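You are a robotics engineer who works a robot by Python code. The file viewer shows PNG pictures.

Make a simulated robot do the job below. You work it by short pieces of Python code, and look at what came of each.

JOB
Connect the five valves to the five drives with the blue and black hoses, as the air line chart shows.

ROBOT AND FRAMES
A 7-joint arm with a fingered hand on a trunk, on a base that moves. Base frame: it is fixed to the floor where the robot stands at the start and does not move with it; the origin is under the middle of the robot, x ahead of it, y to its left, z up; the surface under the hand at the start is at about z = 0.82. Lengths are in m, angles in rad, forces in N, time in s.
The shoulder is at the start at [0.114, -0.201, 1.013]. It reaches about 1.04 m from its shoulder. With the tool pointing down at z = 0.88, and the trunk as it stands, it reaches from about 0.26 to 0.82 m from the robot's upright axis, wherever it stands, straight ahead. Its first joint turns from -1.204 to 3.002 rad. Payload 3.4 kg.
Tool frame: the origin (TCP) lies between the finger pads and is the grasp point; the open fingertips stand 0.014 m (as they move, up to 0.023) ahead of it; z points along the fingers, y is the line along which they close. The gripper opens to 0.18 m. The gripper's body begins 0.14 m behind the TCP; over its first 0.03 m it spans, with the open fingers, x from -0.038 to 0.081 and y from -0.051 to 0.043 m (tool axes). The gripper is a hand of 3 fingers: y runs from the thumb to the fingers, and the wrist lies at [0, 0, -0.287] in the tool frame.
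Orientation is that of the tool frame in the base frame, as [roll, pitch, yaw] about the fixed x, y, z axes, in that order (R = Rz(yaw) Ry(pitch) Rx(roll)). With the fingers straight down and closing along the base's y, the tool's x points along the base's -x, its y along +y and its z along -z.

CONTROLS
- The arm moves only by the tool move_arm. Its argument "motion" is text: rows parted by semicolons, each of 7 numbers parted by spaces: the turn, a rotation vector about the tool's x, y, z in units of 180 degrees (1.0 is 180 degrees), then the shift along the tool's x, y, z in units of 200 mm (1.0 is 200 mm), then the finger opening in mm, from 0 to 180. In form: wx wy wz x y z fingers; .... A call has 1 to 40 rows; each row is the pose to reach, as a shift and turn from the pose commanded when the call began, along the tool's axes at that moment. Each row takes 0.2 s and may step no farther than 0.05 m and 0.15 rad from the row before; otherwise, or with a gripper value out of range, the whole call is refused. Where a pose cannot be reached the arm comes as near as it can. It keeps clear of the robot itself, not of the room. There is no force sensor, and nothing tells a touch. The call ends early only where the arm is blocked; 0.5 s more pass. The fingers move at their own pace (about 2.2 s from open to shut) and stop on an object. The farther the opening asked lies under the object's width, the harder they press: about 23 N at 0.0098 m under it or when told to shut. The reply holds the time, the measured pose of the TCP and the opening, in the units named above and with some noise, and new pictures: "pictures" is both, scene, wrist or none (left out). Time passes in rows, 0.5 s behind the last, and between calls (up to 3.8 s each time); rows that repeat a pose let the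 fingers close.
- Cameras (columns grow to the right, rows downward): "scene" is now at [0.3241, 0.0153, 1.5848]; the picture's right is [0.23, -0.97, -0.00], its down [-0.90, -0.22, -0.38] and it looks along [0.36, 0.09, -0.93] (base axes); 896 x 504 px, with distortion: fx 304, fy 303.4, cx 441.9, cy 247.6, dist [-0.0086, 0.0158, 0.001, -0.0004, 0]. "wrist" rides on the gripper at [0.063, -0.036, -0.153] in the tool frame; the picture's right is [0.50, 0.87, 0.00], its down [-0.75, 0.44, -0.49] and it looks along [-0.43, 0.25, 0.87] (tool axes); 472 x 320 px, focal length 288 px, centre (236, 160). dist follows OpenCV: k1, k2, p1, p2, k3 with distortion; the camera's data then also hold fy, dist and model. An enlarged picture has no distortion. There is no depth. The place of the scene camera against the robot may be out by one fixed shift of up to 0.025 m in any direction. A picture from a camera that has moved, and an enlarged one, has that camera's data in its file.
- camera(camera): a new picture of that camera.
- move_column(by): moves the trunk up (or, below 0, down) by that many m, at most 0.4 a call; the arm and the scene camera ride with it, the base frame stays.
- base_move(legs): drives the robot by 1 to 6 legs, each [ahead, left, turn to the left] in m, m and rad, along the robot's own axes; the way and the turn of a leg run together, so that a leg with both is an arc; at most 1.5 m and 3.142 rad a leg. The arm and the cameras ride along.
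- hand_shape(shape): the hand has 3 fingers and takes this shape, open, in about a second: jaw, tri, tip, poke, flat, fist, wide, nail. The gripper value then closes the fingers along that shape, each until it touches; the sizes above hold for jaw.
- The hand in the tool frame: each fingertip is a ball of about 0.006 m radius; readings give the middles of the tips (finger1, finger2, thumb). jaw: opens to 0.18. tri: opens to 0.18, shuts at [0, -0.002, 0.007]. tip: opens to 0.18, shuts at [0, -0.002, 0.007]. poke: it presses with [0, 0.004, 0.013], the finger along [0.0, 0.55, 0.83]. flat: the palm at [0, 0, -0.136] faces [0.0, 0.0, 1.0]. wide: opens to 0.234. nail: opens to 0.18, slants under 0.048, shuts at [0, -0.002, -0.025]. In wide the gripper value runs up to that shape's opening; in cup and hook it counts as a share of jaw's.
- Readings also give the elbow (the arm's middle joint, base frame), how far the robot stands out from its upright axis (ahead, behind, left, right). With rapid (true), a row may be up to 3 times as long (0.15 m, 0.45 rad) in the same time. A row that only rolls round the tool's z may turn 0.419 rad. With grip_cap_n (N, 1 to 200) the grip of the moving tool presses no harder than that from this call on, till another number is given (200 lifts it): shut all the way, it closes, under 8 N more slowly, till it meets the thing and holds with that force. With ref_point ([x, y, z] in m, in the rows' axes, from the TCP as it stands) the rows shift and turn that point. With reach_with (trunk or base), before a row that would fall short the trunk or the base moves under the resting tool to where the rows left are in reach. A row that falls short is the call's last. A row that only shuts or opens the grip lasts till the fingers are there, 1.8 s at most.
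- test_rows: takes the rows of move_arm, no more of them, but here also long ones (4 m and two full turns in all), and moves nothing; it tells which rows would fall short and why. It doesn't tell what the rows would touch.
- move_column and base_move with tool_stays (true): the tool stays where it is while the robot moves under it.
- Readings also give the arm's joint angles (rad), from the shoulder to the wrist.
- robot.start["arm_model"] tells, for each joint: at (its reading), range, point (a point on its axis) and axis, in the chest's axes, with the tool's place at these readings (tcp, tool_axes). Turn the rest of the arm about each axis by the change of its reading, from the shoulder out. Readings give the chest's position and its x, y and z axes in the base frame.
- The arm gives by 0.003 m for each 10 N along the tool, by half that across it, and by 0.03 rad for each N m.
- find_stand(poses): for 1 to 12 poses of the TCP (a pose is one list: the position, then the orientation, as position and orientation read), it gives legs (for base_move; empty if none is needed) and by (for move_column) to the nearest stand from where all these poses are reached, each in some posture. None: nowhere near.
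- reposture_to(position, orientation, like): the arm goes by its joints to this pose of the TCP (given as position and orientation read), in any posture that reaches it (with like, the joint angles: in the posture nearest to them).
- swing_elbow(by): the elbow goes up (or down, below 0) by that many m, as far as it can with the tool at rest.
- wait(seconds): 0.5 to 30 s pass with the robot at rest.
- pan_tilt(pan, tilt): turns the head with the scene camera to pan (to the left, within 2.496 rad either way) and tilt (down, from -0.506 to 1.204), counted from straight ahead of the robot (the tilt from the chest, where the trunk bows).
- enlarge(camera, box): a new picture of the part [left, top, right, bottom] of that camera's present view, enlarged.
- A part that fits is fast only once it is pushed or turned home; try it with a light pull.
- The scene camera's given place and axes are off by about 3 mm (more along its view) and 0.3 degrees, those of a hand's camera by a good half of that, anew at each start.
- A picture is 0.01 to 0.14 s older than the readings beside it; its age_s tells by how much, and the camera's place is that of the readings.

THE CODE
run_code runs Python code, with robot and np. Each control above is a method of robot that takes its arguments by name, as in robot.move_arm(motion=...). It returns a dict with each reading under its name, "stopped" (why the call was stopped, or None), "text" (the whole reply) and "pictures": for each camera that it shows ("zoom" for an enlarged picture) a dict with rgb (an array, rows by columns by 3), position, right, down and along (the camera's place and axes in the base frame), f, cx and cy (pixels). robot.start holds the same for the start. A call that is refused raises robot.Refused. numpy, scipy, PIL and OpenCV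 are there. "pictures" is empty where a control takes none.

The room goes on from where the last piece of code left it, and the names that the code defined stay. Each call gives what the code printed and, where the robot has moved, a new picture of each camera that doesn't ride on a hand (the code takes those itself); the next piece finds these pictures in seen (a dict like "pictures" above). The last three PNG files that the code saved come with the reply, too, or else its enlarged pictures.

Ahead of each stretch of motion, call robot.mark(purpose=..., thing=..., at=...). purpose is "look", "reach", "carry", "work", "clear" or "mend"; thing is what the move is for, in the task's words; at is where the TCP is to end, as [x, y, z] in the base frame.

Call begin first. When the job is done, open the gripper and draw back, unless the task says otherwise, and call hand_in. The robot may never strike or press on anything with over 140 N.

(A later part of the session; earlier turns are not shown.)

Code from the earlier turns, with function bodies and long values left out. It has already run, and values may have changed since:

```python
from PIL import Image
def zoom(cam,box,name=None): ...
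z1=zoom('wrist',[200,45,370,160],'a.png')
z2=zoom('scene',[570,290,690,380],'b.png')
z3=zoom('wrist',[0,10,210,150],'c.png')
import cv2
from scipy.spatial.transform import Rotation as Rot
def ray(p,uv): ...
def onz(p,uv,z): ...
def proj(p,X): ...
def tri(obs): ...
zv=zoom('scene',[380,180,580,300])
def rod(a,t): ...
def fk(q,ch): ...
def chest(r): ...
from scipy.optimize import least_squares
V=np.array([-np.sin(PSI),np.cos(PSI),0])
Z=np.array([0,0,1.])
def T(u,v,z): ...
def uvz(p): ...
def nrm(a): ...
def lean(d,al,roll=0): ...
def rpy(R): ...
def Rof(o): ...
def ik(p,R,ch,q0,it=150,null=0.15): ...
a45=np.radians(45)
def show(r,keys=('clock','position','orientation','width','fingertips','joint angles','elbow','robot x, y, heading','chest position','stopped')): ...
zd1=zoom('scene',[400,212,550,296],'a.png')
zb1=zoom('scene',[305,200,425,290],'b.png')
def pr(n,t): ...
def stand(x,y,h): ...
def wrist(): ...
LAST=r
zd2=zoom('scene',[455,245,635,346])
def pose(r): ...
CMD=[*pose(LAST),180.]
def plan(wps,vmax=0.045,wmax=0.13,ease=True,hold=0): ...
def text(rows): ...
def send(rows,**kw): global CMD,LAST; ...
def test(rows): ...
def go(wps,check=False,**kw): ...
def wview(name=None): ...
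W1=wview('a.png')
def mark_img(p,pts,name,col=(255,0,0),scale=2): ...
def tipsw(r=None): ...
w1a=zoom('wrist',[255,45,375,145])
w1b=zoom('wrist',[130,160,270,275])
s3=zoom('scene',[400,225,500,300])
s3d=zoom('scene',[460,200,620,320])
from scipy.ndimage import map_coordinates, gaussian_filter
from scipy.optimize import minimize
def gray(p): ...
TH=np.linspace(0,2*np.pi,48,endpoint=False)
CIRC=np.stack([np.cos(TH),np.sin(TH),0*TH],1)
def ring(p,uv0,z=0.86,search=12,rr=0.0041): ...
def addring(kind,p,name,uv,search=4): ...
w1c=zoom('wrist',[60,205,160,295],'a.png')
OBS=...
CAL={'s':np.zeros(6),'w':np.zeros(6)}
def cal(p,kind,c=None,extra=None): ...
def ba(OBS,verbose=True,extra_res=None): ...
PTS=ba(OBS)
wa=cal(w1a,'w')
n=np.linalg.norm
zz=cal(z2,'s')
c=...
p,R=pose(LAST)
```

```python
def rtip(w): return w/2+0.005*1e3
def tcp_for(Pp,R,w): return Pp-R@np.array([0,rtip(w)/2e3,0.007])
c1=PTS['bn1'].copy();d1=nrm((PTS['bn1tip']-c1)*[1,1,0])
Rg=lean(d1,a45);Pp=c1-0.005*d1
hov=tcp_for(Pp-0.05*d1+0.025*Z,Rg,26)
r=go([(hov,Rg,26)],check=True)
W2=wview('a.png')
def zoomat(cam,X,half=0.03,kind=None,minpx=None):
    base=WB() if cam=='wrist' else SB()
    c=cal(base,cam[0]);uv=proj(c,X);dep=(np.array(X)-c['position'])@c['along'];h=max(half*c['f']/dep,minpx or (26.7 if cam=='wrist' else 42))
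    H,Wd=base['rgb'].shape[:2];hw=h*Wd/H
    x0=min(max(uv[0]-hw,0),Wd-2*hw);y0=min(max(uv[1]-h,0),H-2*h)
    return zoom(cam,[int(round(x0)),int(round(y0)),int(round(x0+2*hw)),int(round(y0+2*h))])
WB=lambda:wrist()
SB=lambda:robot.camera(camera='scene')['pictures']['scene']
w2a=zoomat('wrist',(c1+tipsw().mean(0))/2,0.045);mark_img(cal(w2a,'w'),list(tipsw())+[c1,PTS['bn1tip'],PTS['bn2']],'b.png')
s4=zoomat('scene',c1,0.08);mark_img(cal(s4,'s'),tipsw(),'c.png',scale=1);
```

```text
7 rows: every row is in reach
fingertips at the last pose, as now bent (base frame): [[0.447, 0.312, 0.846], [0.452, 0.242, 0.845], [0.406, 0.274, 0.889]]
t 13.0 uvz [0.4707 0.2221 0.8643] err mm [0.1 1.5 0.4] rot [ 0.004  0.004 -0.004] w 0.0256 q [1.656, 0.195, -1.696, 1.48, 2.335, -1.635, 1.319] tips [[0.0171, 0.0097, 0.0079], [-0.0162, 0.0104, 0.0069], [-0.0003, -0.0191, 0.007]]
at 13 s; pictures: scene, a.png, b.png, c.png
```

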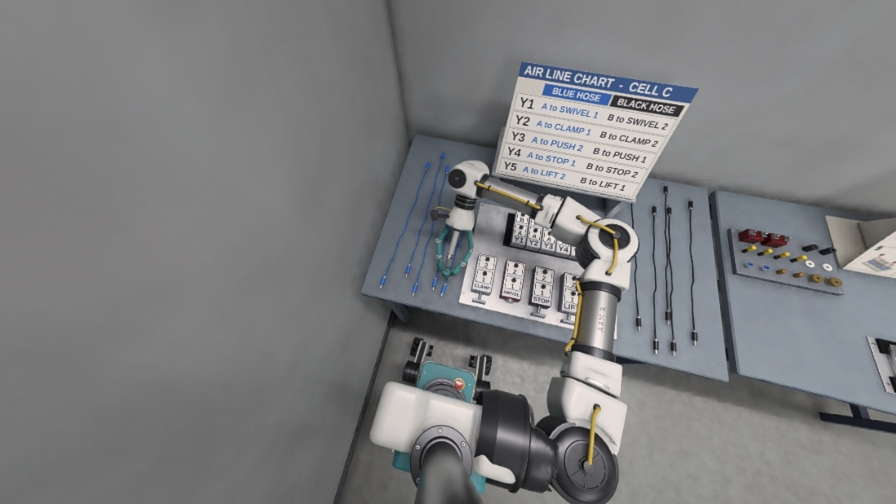

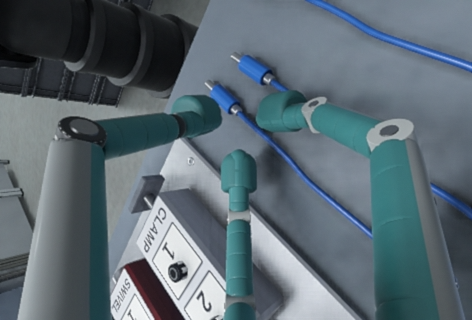

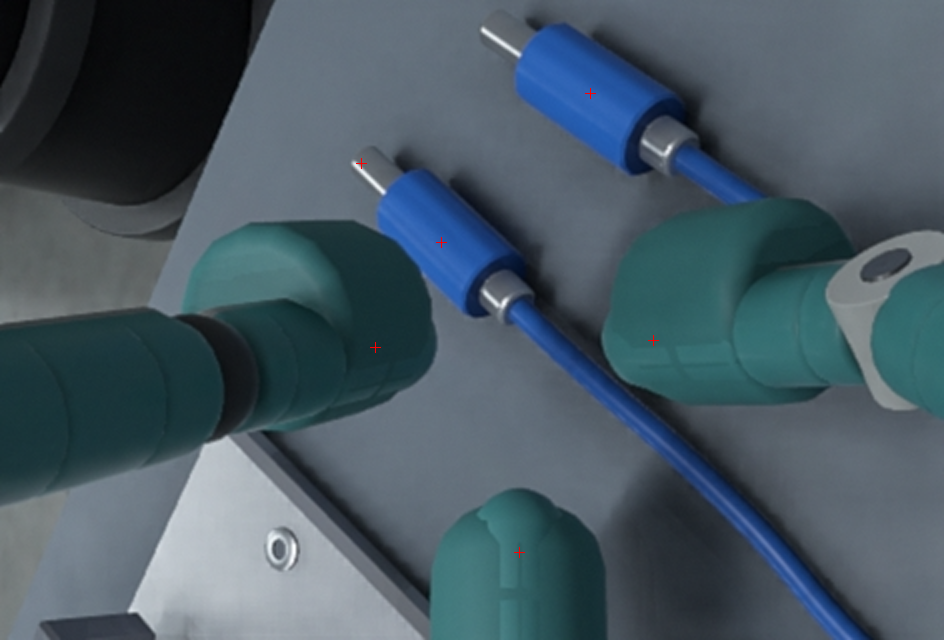

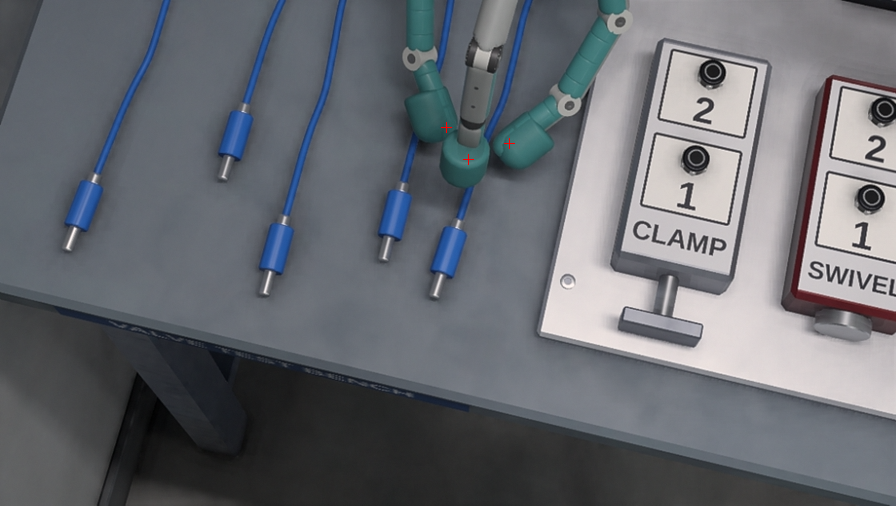

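```python
from scipy.spatial import ConvexHull
RB,LB,RS,LS,RC,LC=0.00615,0.024,0.003,0.013,0.0032,0.0055
def basis(d):
    a=np.cross(d,[0.3,0.5,0.81]);a/=np.linalg.norm(a);return a,np.cross(d,a)
def cyl(c,d,r,s0,s1,n=48):
    a,b=basis(d);th=np.linspace(0,2*np.pi,n,endpoint=False);ring_=r*(np.outer(np.cos(th),a)+np.outer(np.sin(th),b))
    return np.vstack([c+s0*d+ring_,c+s1*d+ring_])
def outline(p,c,d,r,s0,s1,step=2.5):
    """3D silhouette samples (as local coords) with 2D outward normals"""
    X=cyl(c,d,r,s0,s1);uv=proj(p,X);h=ConvexHull(uv).vertices;P3=[];N=[]
    for i,j in zip(h,np.roll(h,-1)):
        e=uv[j]-uv[i];L=np.linalg.norm(e);k=int(round(L/step)) if L>step else 1
        for t in (np.arange(k)+.5)/k: P3.append(X[i]*(1-t)+X[j]*t);N.append(np.array([e[1],-e[0]])/L)
    return np.array(P3),np.array(N)
def feats(p,col):
    im=p['rgb'].astype(float);r,g,b=[gaussian_filter(im[...,i],0.7) for i in range(3)]
    teal=((g-r)>0.22*g+3)&(b<1.22*g)&(g>18)
    F=(b-r)*1.0 if col=='blue' else -70*np.log((r+g+b)/3+12)
    return F,cv2.dilate(teal.astype(np.uint8),np.ones((3,3))).astype(float)
def hullmask(p,X,grow=3):
    m=np.zeros(p['rgb'].shape[:2],np.uint8);cv2.fillConvexPoly(m,cv2.convexHull(np.round(proj(p,X)).astype(np.int32)),1)
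    return cv2.dilate(m,np.ones((2*grow+1,2*grow+1))).astype(float)
def fitplug(views,c,d,col,prior=None,searches=(14,10,6,4,3,3),verbose=True,rb=None,lb=None):
    c=np.array(c,float);d=nrm(d);FT=[feats(p,col) for p in views];c0,d0=c.copy(),d.copy();rb=rb or RB;lb=lb or LB
    for sr in searches:
        M=[]
        for p,(F,teal) in zip(views,FT):
            P3,N=outline(p,c,d,rb,-lb/2,lb/2);uv=proj(p,P3)
            tocam=(p['position']-c)@d
            bad=teal+(hullmask(p,cyl(c,d,RC,-lb/2,-lb/2-LC-.012)) if tocam<0.03 else 0)+(hullmask(p,cyl(c,d,RS,lb/2,lb/2+LS)) if tocam>-0.03 else 0)
            if 'mask' in p: bad=bad+p['mask']
            ts=np.arange(-sr-1,sr+1.01,0.5);S=uv[:,None,:]+ts[None,:,None]*N[:,None,:]
            f=map_coordinates(F,[S[...,1],S[...,0]],order=1,mode='nearest');bd=map_coordinates(bad,[S[...,1],S[...,0]],order=0,mode='constant',cval=1)
            g=-(f[:,2:]-f[:,:-2]);tm=ts[1:-1];gw=g*np.exp(-0.5*(tm/sr)**2)
            for i in range(len(uv)):
                j=np.argmax(gw[i])
                if j==0 or j==len(tm)-1 or g[i,j]<5 or bd[i,max(0,j-3):j+6].any(): continue
                a_,b_,c_=g[i,j-1:j+2];o=tm[j]+np.clip(0.25*(a_-c_)/(a_-2*b_+c_-1e-9),-.5,.5)
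                M.append((p,P3[i]-c,N[i],uv[i]+o*N[i]))
        a,b=basis(d);G=[[m for m in M if m[0] is p] for p in views];G=[(g[0][0],np.array([m[1] for m in g]),np.array([m[2] for m in g]),np.array([m[3] for m in g])) for g in G if len(g)>1]
        def res(x):
            Rr=Rot.from_rotvec(x[3]*a+x[4]*b).as_matrix();cc=c+x[:3];dd=Rr@d;out=[]
            for p,L,N,Tg in G: out+=list(((proj(p,cc+L@Rr.T)-Tg)*N).sum(1)/1.0)
            out+=list((cc-c0)/0.02)+list((dd-d0)/0.7)
            if prior: out+=list(prior(cc,dd))
            return np.array(out)
        r=least_squares(res,np.zeros(5),x_scale=[.001]*3+[.05]*2,loss='soft_l1',f_scale=max(0.7,sr/5))
        c=c+r.x[:3];d=Rot.from_rotvec(r.x[3]*a+r.x[4]*b).apply(d)
    if verbose: print('fit n',[len(g[1]) for g in G],'rms',round(float(np.sqrt(np.mean(r.fun[:len(M)]**2))),2),'c',uvz(c),'d',uvz(d))
    fitplug.M=M
    return c,d
def draw(p,c,d,scale=2,pts=(),rings=(),M=True):
    im=cv2.resize(p['rgb'],None,fx=scale,fy=scale,interpolation=cv2.INTER_CUBIC);S=lambda uv:np.round((np.asarray(uv)+.5)*scale-.5).astype(np.int32)
    if c is not None:
        for r,s0,s1,col in [(RB,-LB/2,LB/2,(255,255,0)),(RS,LB/2,LB/2+LS,(255,0,255)),(RC,-LB/2,-LB/2-LC,(0,255,0))]:
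            cv2.polylines(im,[cv2.convexHull(S(proj(p,cyl(c,d,r,s0,s1))))],True,col,1,cv2.LINE_AA)
        if M:
            for m in getattr(fitplug,'M',[]):
                if m[0] is p: cv2.circle(im,tuple(int(x) for x in S(m[3])),1,(255,0,0),-1)
    for X in pts: cv2.drawMarker(im,tuple(int(x) for x in S(proj(p,X))),(255,0,0),cv2.MARKER_CROSS,10,1)
    for X in rings: cv2.polylines(im,[S(proj(p,X+0.004*CIRC))],True,(255,128,0),1,cv2.LINE_AA)
    return im
def save(name,*ims):
    h=max(i.shape[0] for i in ims);Image.fromarray(np.hstack([np.pad(i,((0,h-i.shape[0]),(0,0),(0,0))) for i in ims])).save(name)
w2b=zoomat('wrist',c1,0.02)
vs=[cal(w1a,'w'),cal(w2b,'w'),cal(z1,'w')]
flat=lambda c,d:[d[2]/0.003]
for rb,lb in [(.006,.023),(.006,.024),(.00615,.0235),(.0063,.024),(.0065,.024)]:
    print(rb,lb,end=' ');cc,dd=fitplug(vs,c1,d1,'blue',flat,rb=rb,lb=lb)
cc,dd=fitplug(vs,c1,d1,'blue',flat)
save('a.png',draw(vs[0],cc,dd),draw(vs[1],cc,dd))
```

```text
0.006 0.023 fit n [71, 156, 57] rms 1.56 c [0.4168 0.2239 0.8253] d [-0.9946  0.0948  0.0413]
0.006 0.024 fit n [74, 158, 62] rms 1.53 c [0.4165 0.2237 0.8248] d [-0.9971  0.0746 -0.0133]
0.00615 0.0235 fit n [73, 156, 59] rms 1.04 c [0.4166 0.2237 0.8249] d [-0.9973  0.0727 -0.0028]
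0.0063 0.024 fit n [86, 157, 63] rms 0.85 c [0.4166 0.2237 0.8248] d [-0.997   0.0453 -0.0632]
0.0065 0.024 fit n [87, 159, 68] rms 1.18 c [0.4164 0.2235 0.8246] d [-0.9954  0.0317 -0.0908]
fit n [86, 156, 61] rms 1.08 c [0.4166 0.2237 0.8248] d [-0.9975  0.0615 -0.035 ]
at 13 s; pictures: a.png
```

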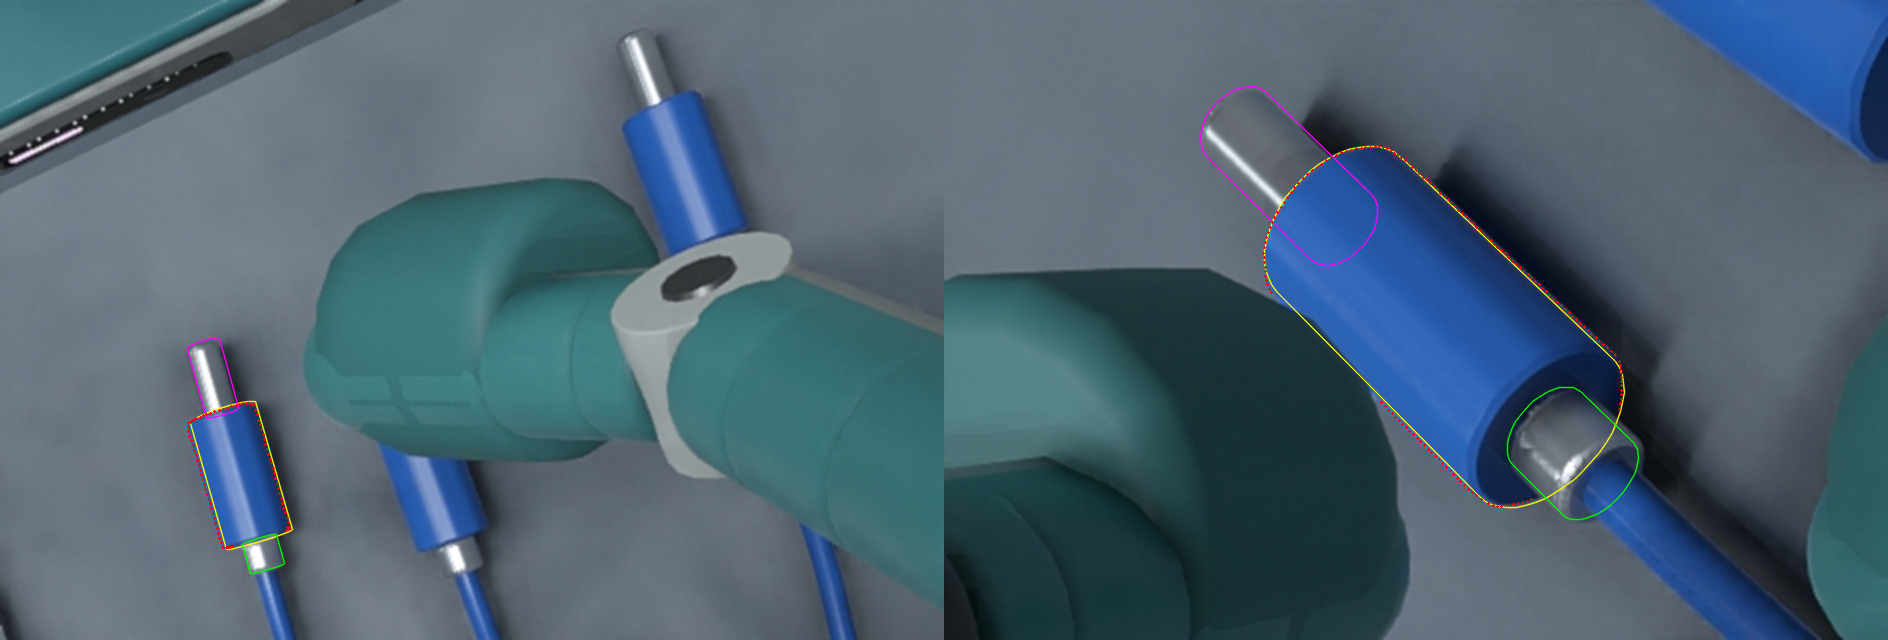

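```python
_cyl=cyl
def cyl(c,d,r,s0,s1,n=48):
    if r>0.005:
        ch=0.0007*np.sign(s1-s0);return np.vstack([_cyl(c,d,r,s0+ch,s1-ch,n),_cyl(c,d,r-0.0007,s0,s1,n)])
    return _cyl(c,d,r,s0,s1,n)
flat=lambda c,d:[d[2]/0.0003]
w2c=zoomat('wrist',PTS['C1'],0.025);addring('w',w2c,'C1',proj(cal(w2c,'w'),PTS['C1']).round(),search=14)
OBS.append(('w',w2a,'screw',(281/2-.25,548/2-.25)))
PTS=ba(OBS)
vs=[cal(w1a,'w'),cal(w2b,'w'),cal(z1,'w')]
for rb,lb in [(.0063,.024),(.0064,.0235),(.0064,.024),(.0065,.024),(.0065,.0235),(.0066,.024)]:
    print(rb,lb,end=' ');cc,dd=fitplug(vs,c1,d1,'blue',flat,rb=rb,lb=lb)
```

```text
C1 [245.2 151.6] 1.02 65 | 
rms 0.33831976445899586 scene [-0.0105  0.0054  0.0148  0.0008 -0.0035 -0.0042] wrist [ 0.      0.0005 -0.001   0.0011 -0.0005 -0.0012] sd [0.0023 0.0035 0.0038 0.0035 0.0023 0.0026 0.0014 0.0016 0.0019 0.0025 0.0019 0.0026]
[[-0.   0.1  0.  -0.5 -0.1  0.2]
 [ 0.1  0.1 -0.1 -1.   0.2 -0.2]
 [-0.  -0.1  0.   0.7 -0.2 -0.1]
 [-0.  -0.1  0.   0.8  0.1 -0. ]
 [-0.1  0.1 -0.1 -0.  -0.1 -0.6]
 [ 0.2 -0.3  0.2  0.5  0.3  0.4]
 [-0.1  0.2 -0.2 -0.3 -0.2  0. ]]
C1 [0.4824 0.1131 0.868 ] [0.0013 0.0011 0.0022]
C2 [0.5294 0.1136 0.868 ] [0.0014 0.0011 0.0023]
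L1 [ 0.4841 -0.1509  0.868 ] [0.0018 0.0017 0.0023]
L2 [ 0.5312 -0.1506  0.868 ] [0.0018 0.0017 0.0023]
P1 [ 0.4847 -0.2389  0.868 ] [0.002  0.002  0.0023]
P2 [ 0.5317 -0.2385  0.868 ] [0.002  0.002  0.0023]
S1 [ 0.4836 -0.063   0.8679] [0.0016 0.0014 0.0023]
S2 [ 0.5307 -0.0626  0.8679] [0.0017 0.0015 0.0023]
W1 [0.4829 0.0252 0.8681] [0.0015 0.0012 0.0022]
W2 [0.53   0.0255 0.8679] [0.0015 0.0013 0.0023]
Y1A [0.6586 0.0305 0.8756] [0.003  0.0013 0.0057]
Y1B [0.7068 0.0308 0.8756] [0.0032 0.0014 0.0057]
Y2A [ 0.6589 -0.0156  0.8756] [0.003  0.0014 0.0057]
Y2B [ 0.7071 -0.0153  0.8756] [0.0032 0.0014 0.0057]
Y3A [ 0.6592 -0.0617  0.8756] [0.0031 0.0015 0.0057]
Y3B [ 0.7073 -0.0613  0.8756] [0.0033 0.0015 0.0057]
Y4A [ 0.6594 -0.1078  0.8756] [0.0032 0.0016 0.0057]
Y4B [ 0.7077 -0.1074  0.8756] [0.0034 0.0017 0.0057]
Y5A [ 0.6598 -0.1538  0.8756] [0.0033 0.0018 0.0057]
Y5B [ 0.7078 -0.1535  0.8756] [0.0035 0.0019 0.0057]
bn1 [0.417  0.2246 0.8254] [0.0013 0.0011 0.0027]
bn1tip [0.3928 0.226  0.8241] [0.0013 0.0011 0.0029]
bn2 [0.4292 0.2564 0.8254] [0.0014 0.0012 0.0027]
bn3 [0.3976 0.3114 0.8254] [0.0014 0.0013 0.0027]
bn3tip [0.3735 0.3106 0.8262] [0.0013 0.0012 0.0028]
bn4 [0.4515 0.3486 0.8254] [0.0014 0.0014 0.0027]
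screw [0.416  0.1615 0.8264] [0.0014 0.0011 0.0023]
screw2 [0.7372 0.1645 0.826 ] [0.004  0.0019 0.0074]
0.0063 0.024 fit n [72, 156, 64] rms 0.84 c [0.417  0.2241 0.8246] d [-0.9975  0.0707  0.    ]
0.0064 0.0235 fit n [70, 150, 64] rms 0.95 c [0.4169 0.2241 0.8247] d [-0.9977  0.0674  0.    ]
0.0064 0.024 fit n [71, 155, 66] rms 0.73 c [0.4169 0.224  0.8244] d [-0.9977  0.0674  0.    ]
0.0065 0.024 fit n [73, 157, 66] rms 0.89 c [0.4168 0.2239 0.8242] d [-0.9981  0.062   0.    ]
0.0065 0.0235 fit n [70, 156, 61] rms 1.02 c [0.4169 0.224  0.8245] d [-0.998   0.0627  0.    ]
0.0066 0.024 fit n [73, 158, 63] rms 1.17 c [0.4166 0.2238 0.8239] d [-0.9984  0.0564 -0.    ]
at 13 s; pictures: 054_zoom.png
```

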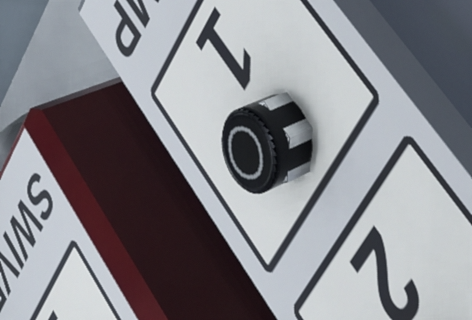

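```python
RB=0.00635
def rtip(w): return w/2+6.2
c1,d1=fitplug(vs,c1,d1,'blue',flat);d1=nrm(d1*[1,1,0]);ZP=0.8245
Rg=lean(d1,a45);Pp=c1-0.005*d1;Pp[2]=ZP
bias=np.array([0,0.0008,0])
wp=[(tcp_for(Pp-0.038*d1+0.004*Z,Rg,24)-bias,Rg,24),(tcp_for(Pp-0.02*d1+0.002*Z,Rg,24)-bias,Rg,24),(tcp_for(Pp+0.001*Z,Rg,24)-bias,Rg,24)]
rows=plan(wp,vmax=0.015)
pe=tcp_for(Pp-0.001*Z,Rg,16)-bias
rows+=[(pe,Rg,12),(pe,Rg,0),(pe,Rg,0)]
r=send(rows)
W3=wview();w3a=zoomat('wrist',tipsw().mean(0),0.035);s5=zoomat('scene',c1,0.06)
save('a.png',draw(cal(w3a,'w'),c1,d1,pts=tipsw()));Image.fromarray(s5['rgb']).save('b.png');print(uvz(tipsw()[0]),uvz(tipsw()[1]),uvz(tipsw()[2]))
```

```text
fit n [71, 155, 66] rms 0.75 c [0.417  0.224  0.8245] d [-0.9976  0.0693  0.    ]
t 15.5 uvz [0.4218 0.2259 0.8366] err mm [-0.4  3.   3.1] rot [0.007 0.005 0.002] w 0.0134 q [1.634, 0.237, -1.742, 1.655, 2.309, -1.499, 1.389] tips [[0.0091, 0.0002, 0.0048], [-0.0081, -0.001, 0.0053], [-0.0005, -0.0029, 0.0014]]
[0.4191 0.2353 0.8331] [0.4168 0.2182 0.8335] [0.4187 0.2256 0.8377]
at 16 s; pictures: scene, a.png, b.png
```

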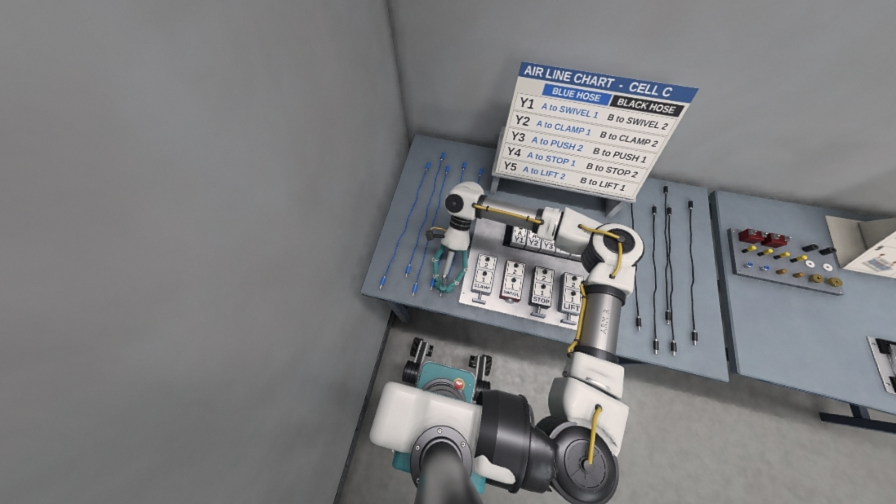

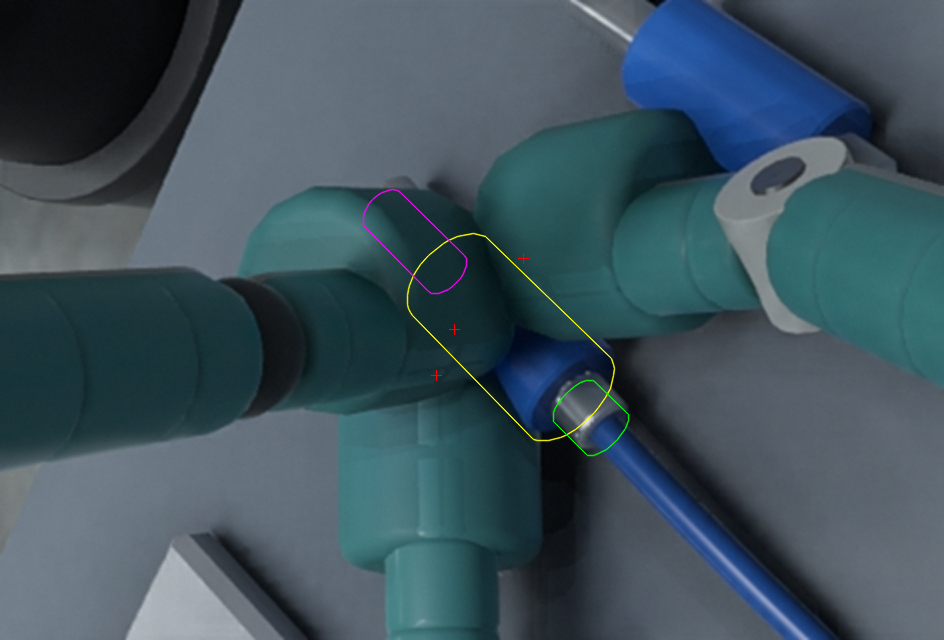

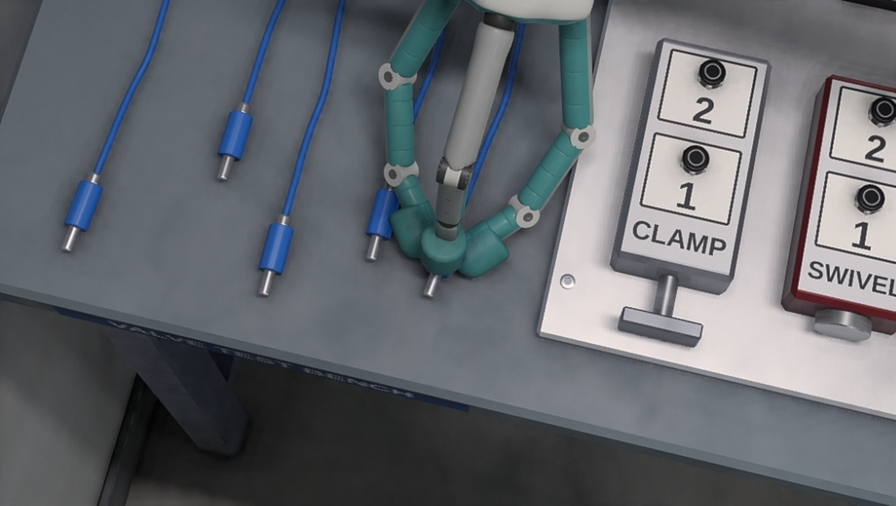

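```python
robot.mark(purpose='mend',thing='blue hose',at=[float(x) for x in CMD[0]])
def tp(): 
    print('   tips uvz',[list(np.round(uvz(t)*1e3,1)) for t in tipsw()])
r=send([(CMD[0],CMD[1],22)]*2);tp()
w3a=zoomat('wrist',tipsw().mean(0),0.035)
cc,dd=fitplug([cal(w3a,'w')],c1,d1,'blue',lambda c,d:[d[2]/0.0003,(c[2]-ZP)/0.0003])
save('a.png',draw(cal(w3a,'w'),cc,dd,pts=tipsw()))
```

```text
t 17.2 uvz [0.4198 0.2241 0.8373] err mm [-2.1  0.9  3.8] rot [0.007 0.007 0.002] w 0.0217 q [1.634, 0.237, -1.74, 1.655, 2.311, -1.501, 1.389] tips [[0.0134, 0.0071, 0.0061], [-0.0143, 0.0071, 0.0067], [0.0005, -0.0166, 0.0072]]
   tips uvz [[np.float64(421.4), np.float64(237.4), np.float64(828.1)], [np.float64(419.1), np.float64(209.8), np.float64(827.4)], [np.float64(403.1), np.float64(225.6), np.float64(844.1)]]
fit n [92] rms 0.34 c [0.4183 0.2256 0.8264] d [-0.9934  0.1149  0.    ]
at 17 s; pictures: scene, a.png
```

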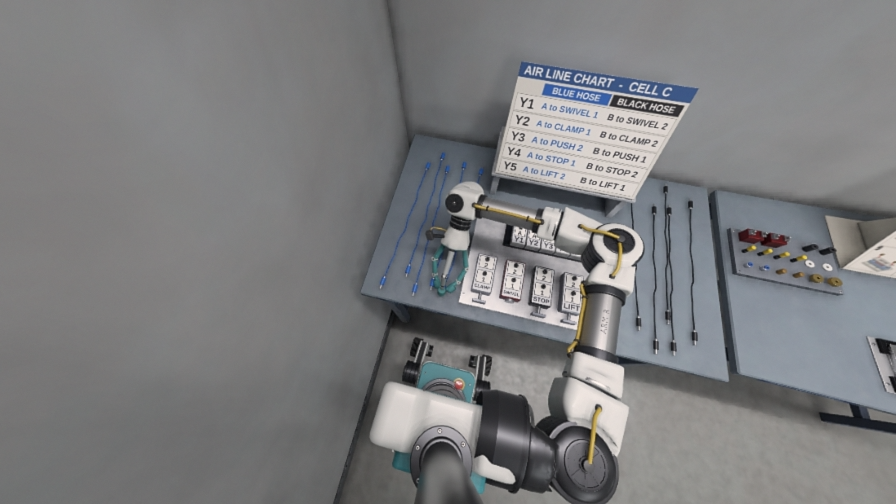

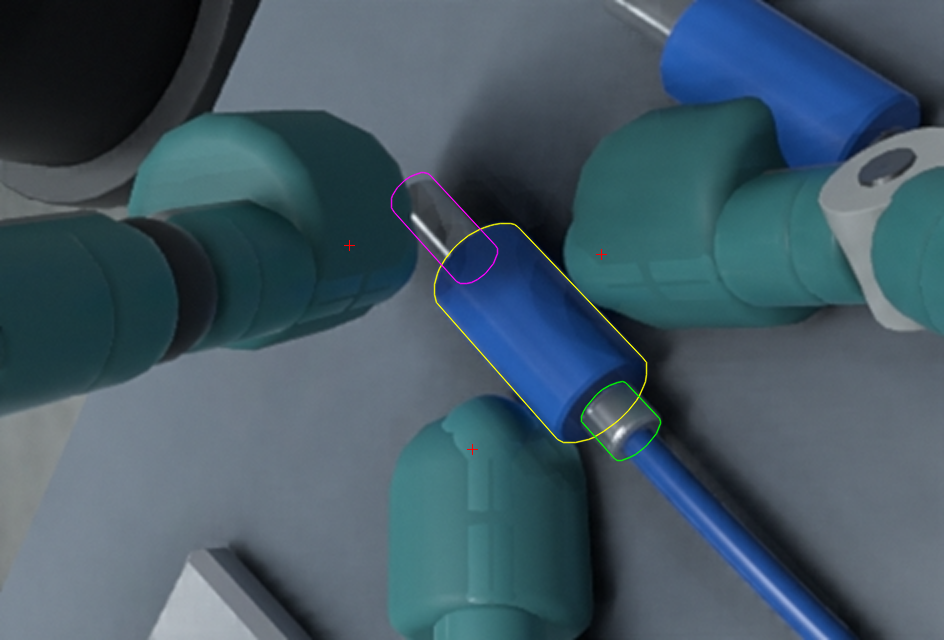

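```python
def tp(): print('   tips uvz',[np.round(uvz(t)*1e3,1).tolist() for t in tipsw()])
p0=CMD[0].copy();R=CMD[1];sh=-0.0055*d1+0.001*V
r=send([(p0+sh*0.6+0.003*Z,R,22),(p0+sh+0.002*Z,R,20),(p0+sh,R,19),(p0+sh,R,13),(p0+sh,R,13)]);tp()
w3a=zoomat('wrist',tipsw().mean(0),0.03)
cc,dd=fitplug([cal(w3a,'w')],cc,dd,'blue',lambda c,d:[d[2]/0.01])
save('a.png',draw(cal(w3a,'w'),cc,dd,pts=tipsw()))
```

```text
t 19.5 uvz [0.4262 0.2252 0.8344] err mm [-1.3  1.5  0.9] rot [ 0.006  0.004 -0.   ] w 0.0143 q [1.63, 0.23, -1.74, 1.635, 2.307, -1.508, 1.382] tips [[0.0099, 0.0042, 0.0059], [-0.0101, 0.0039, 0.0055], [0.0007, -0.008, 0.0052]]
   tips uvz [[425.7, 235.2, 827.3], [424.4, 215.2, 827.7], [417.0, 226.5, 836.4]]
fit n [28] rms 0.3 c [0.419  0.2283 0.8277] d [-0.9979  0.0648  0.0002]
at 19 s; pictures: scene, a.png
```

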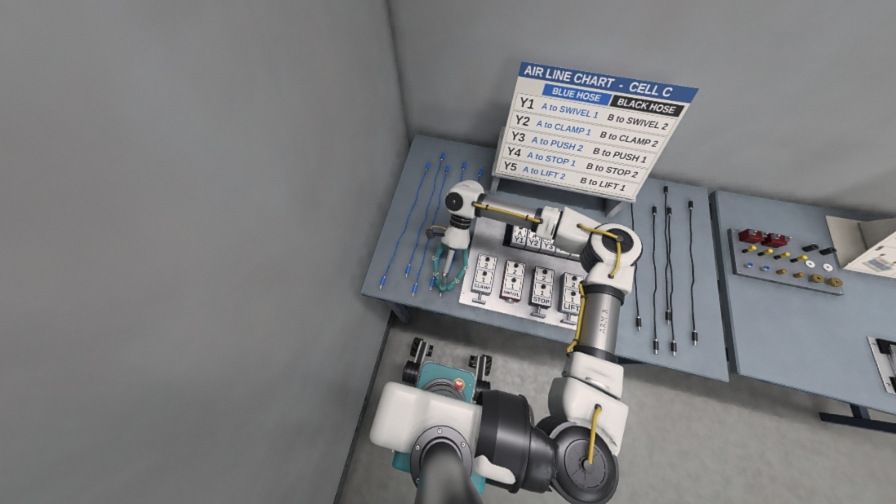

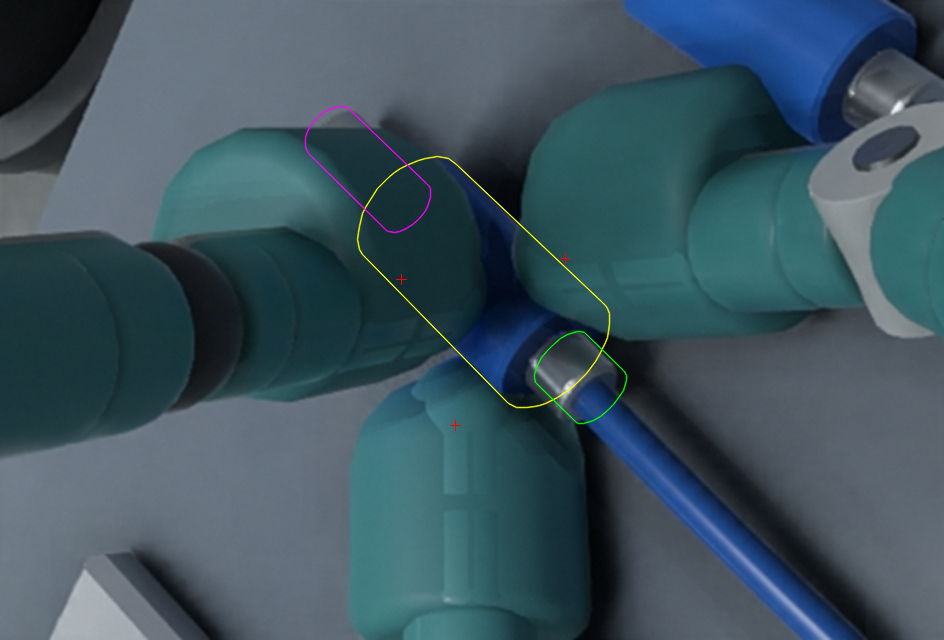

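```python
robot.mark(purpose='carry',thing='blue hose',at=[0.465,0.17,0.91])
p0=CMD[0].copy();R=CMD[1]
r=send([(p0+h*Z,R,13) for h in (0.004,0.012,0.024,0.04,0.055,0.06)]);tp()
w3a=zoomat('wrist',tipsw().mean(0),0.04);s5=zoomat('scene',tipsw().mean(0),0.06)
save('a.png',draw(cal(w3a,'w'),None,None,pts=tipsw()));Image.fromarray(s5['rgb']).save('b.png')
s6=zoomat('scene',T(0.65,0.2,0.85),0.3);Image.fromarray(s6['rgb']).save('c.png')
```

```text
t 21.3 uvz [0.4273 0.2254 0.8953] err mm [-0.3  1.8  1.8] rot [0.003 0.003 0.001] w 0.0158 q [1.726, 0.253, -1.691, 1.67, 2.396, -1.553, 1.428] tips [[0.0107, 0.0047, 0.0063], [-0.0101, 0.0039, 0.0055], [-0.0002, -0.0095, 0.0047]]
   tips uvz [[426.8, 236.2, 887.6], [425.4, 215.4, 888.6], [417.2, 225.9, 898.7]]
at 22 s; pictures: scene, a.png, b.png, c.png
```

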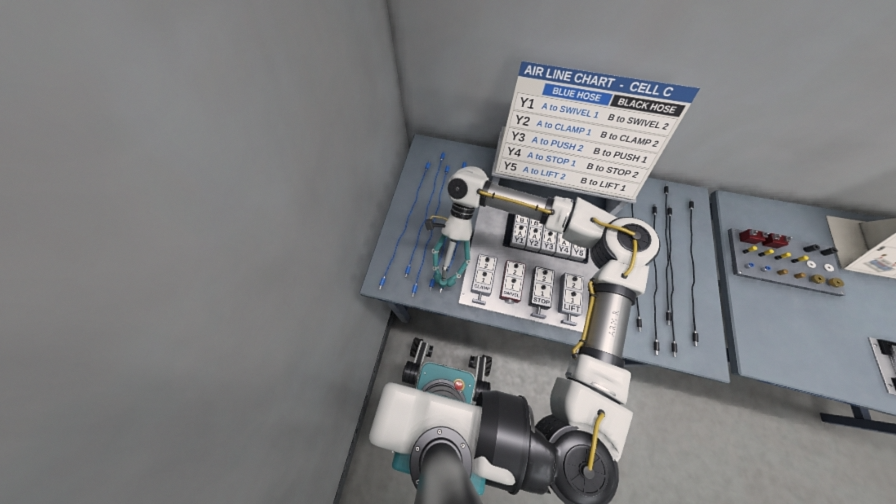

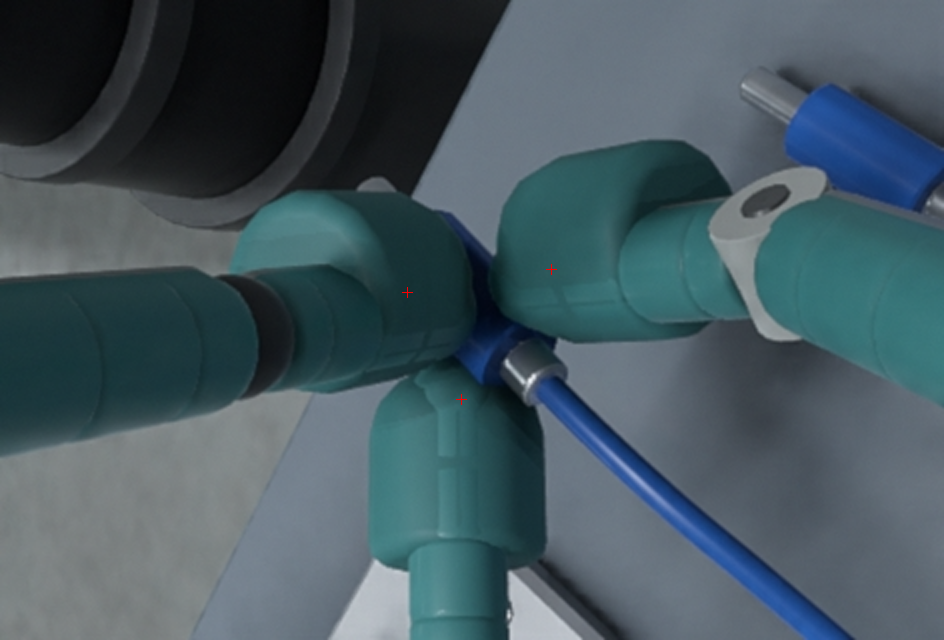

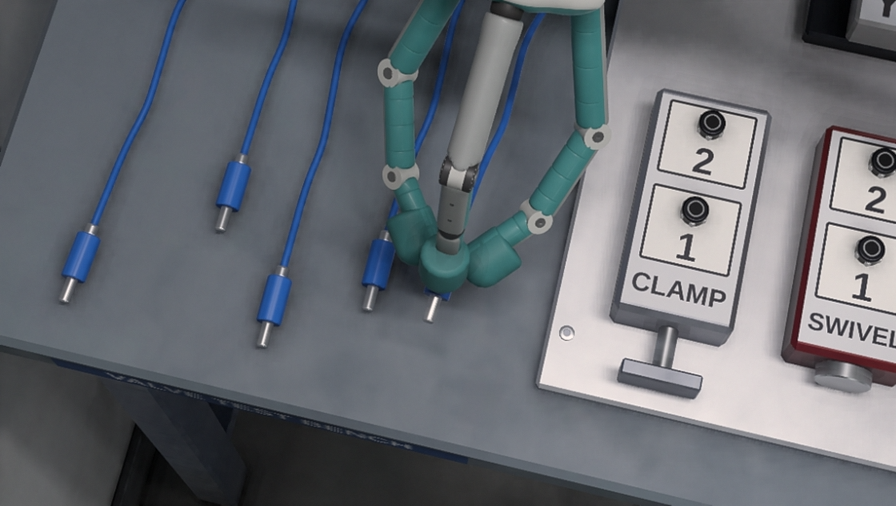

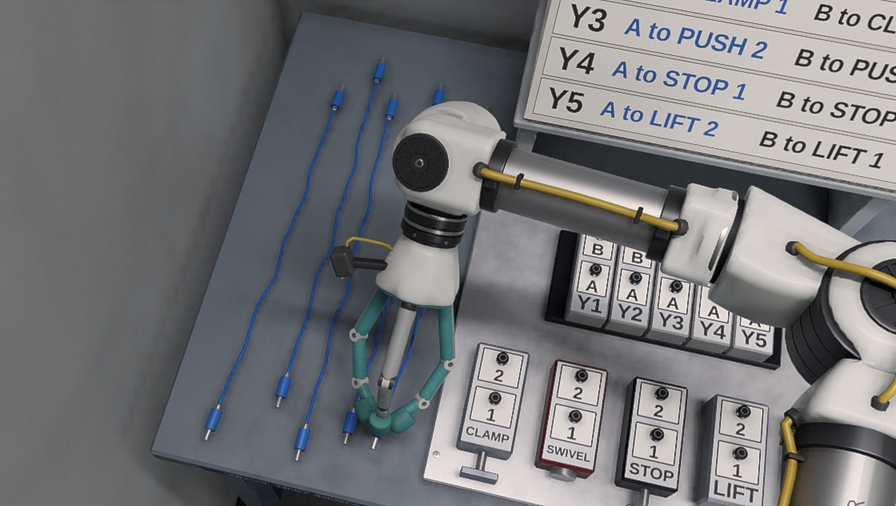

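```python
def w2t(X,ps=None):
    p,R=ps or pose(LAST);return R.T@(np.asarray(X)-p)
def t2w(x,ps=None):
    p,R=ps or pose(LAST);return p+R@np.asarray(x)
def toolcam(pic):
    """calibrated wrist picture expressed in the tool frame (mount is fixed)"""
    q=dict(pic);q.update(WT);return cal(q,'w')
# mount from readings
ms=[]
for Wv in (W1,W2,W3):
    p,R=Wv['pose'];ms.append(np.r_[R.T@(Wv['position']-p),R.T@Wv['right'],R.T@Wv['down'],R.T@Wv['along']])
ms=np.array(ms);print(ms)
m=ms.mean(0);WT=dict(position=m[:3],right=m[3:6],down=m[6:9],along=m[9:12])
BOX=[168,82,286,162]
h1=zoom('wrist',BOX);h2=zoom('wrist',[180,85,259,138])
s7=zoomat('scene',tipsw().mean(0),0.02,minpx=30)
save('a.png',draw(h1,None,None),draw(h2,None,None));Image.fromarray(s7['rgb']).save('b.png')
p,R=pose(LAST)
for a,b in [((w3a,(382,100)),(s5,(398,177)))]:
    X,e=tri([(cal(a[0],'w'),a[1]),(cal(b[0],'s'),b[1])]);x=R.T@(X-p);print(x,'r',x[:2]@[.866,.5],'side',x[:2]@[.5,-.866],e)
```

```text
[[ 0.0632 -0.0367 -0.1552  0.5003  0.8659  0.0004 -0.7536  0.4357 -0.4923 -0.4264  0.2461  0.8705]
 [ 0.0632 -0.0368 -0.1534  0.5007  0.8656 -0.0003 -0.7533  0.4356 -0.4928 -0.4264  0.247   0.8701]
 [ 0.0611 -0.037  -0.152   0.4992  0.8664  0.0003 -0.7545  0.4347 -0.4918 -0.4263  0.2453  0.8707]]
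[ 0.0347  0.0134 -0.0187] r 0.03681011745142272 side 0.005733017801759077 [0.0009685451767939691, 0.0009685451767940101]
at 22 s; pictures: a.png, b.png
```

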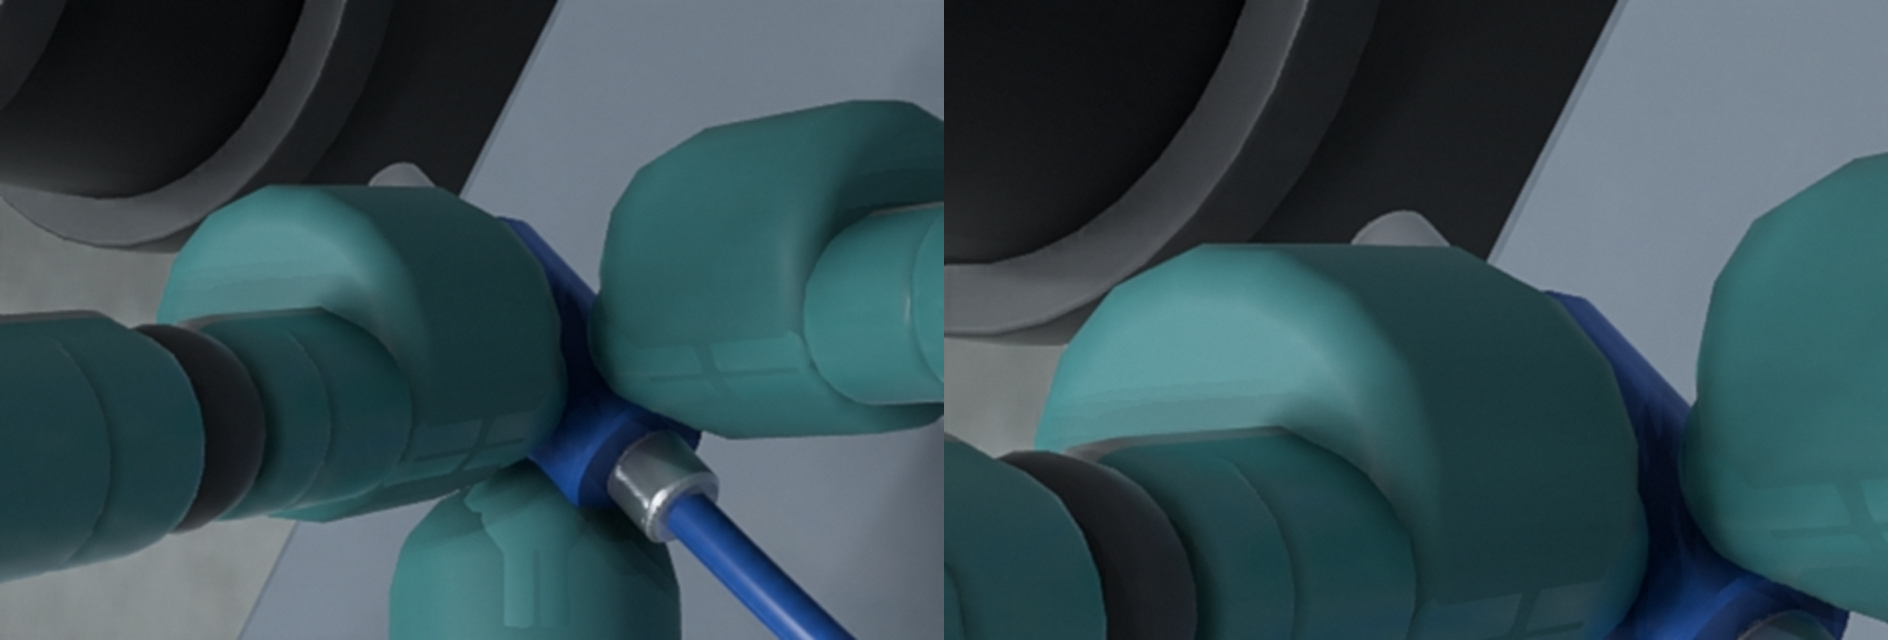

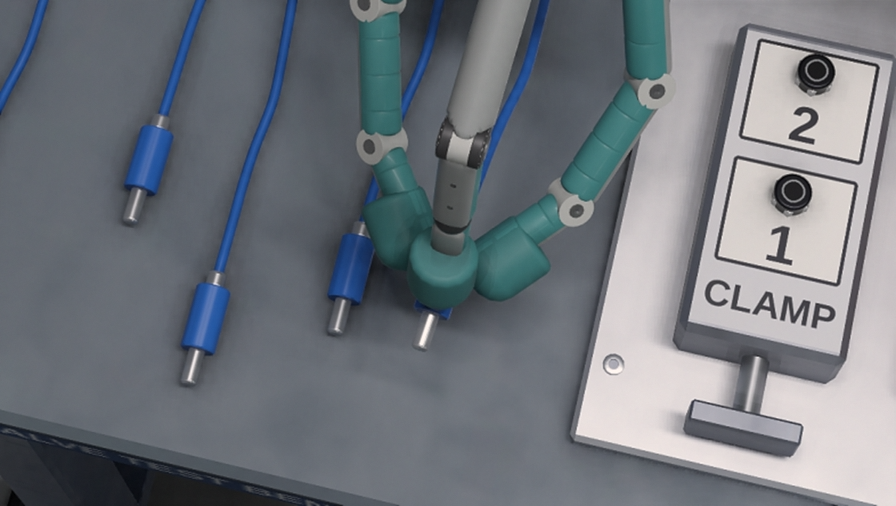

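```python
A=[];B=[];O=[];Ft=[]
for i in range(12):
    r=robot.camera(camera='wrist');w=r['pictures']['wrist']
    if i==0: print(r.keys(),r['text'])
    A.append(np.r_[w['position'],w['right'],w['down'],w['along']])
    if 'position' in r: B.append(r['position']);O.append(r['orientation']);Ft.append(r['fingertips'])
print(np.array(A).std(0),np.array(A).mean(0))
if B: print(np.std(B,0),np.mean(B,0),np.std(O,0),np.std(Ft,0))
print(LAST['position'],LAST['orientation'],CMD[0],rpy(CMD[1]))
```

```text
dict_keys(['stopped', 'text', 'taken', 'pictures']) taken
[0. 0. 0. 0. 0. 0. 0. 0. 0. 0. 0. 0.] [ 0.4765  0.3393  1.0292  0.5846  0.5324 -0.6123  0.6935 -0.7195  0.0365 -0.4211 -0.4459 -0.7898]
[0.3972, 0.2749, 0.8953] [-2.353, -0.003, 1.622] [0.3975 0.2731 0.8935] [-2.3562  0.      1.6215]
at 22 s; pictures: none, as the robot has not moved
```

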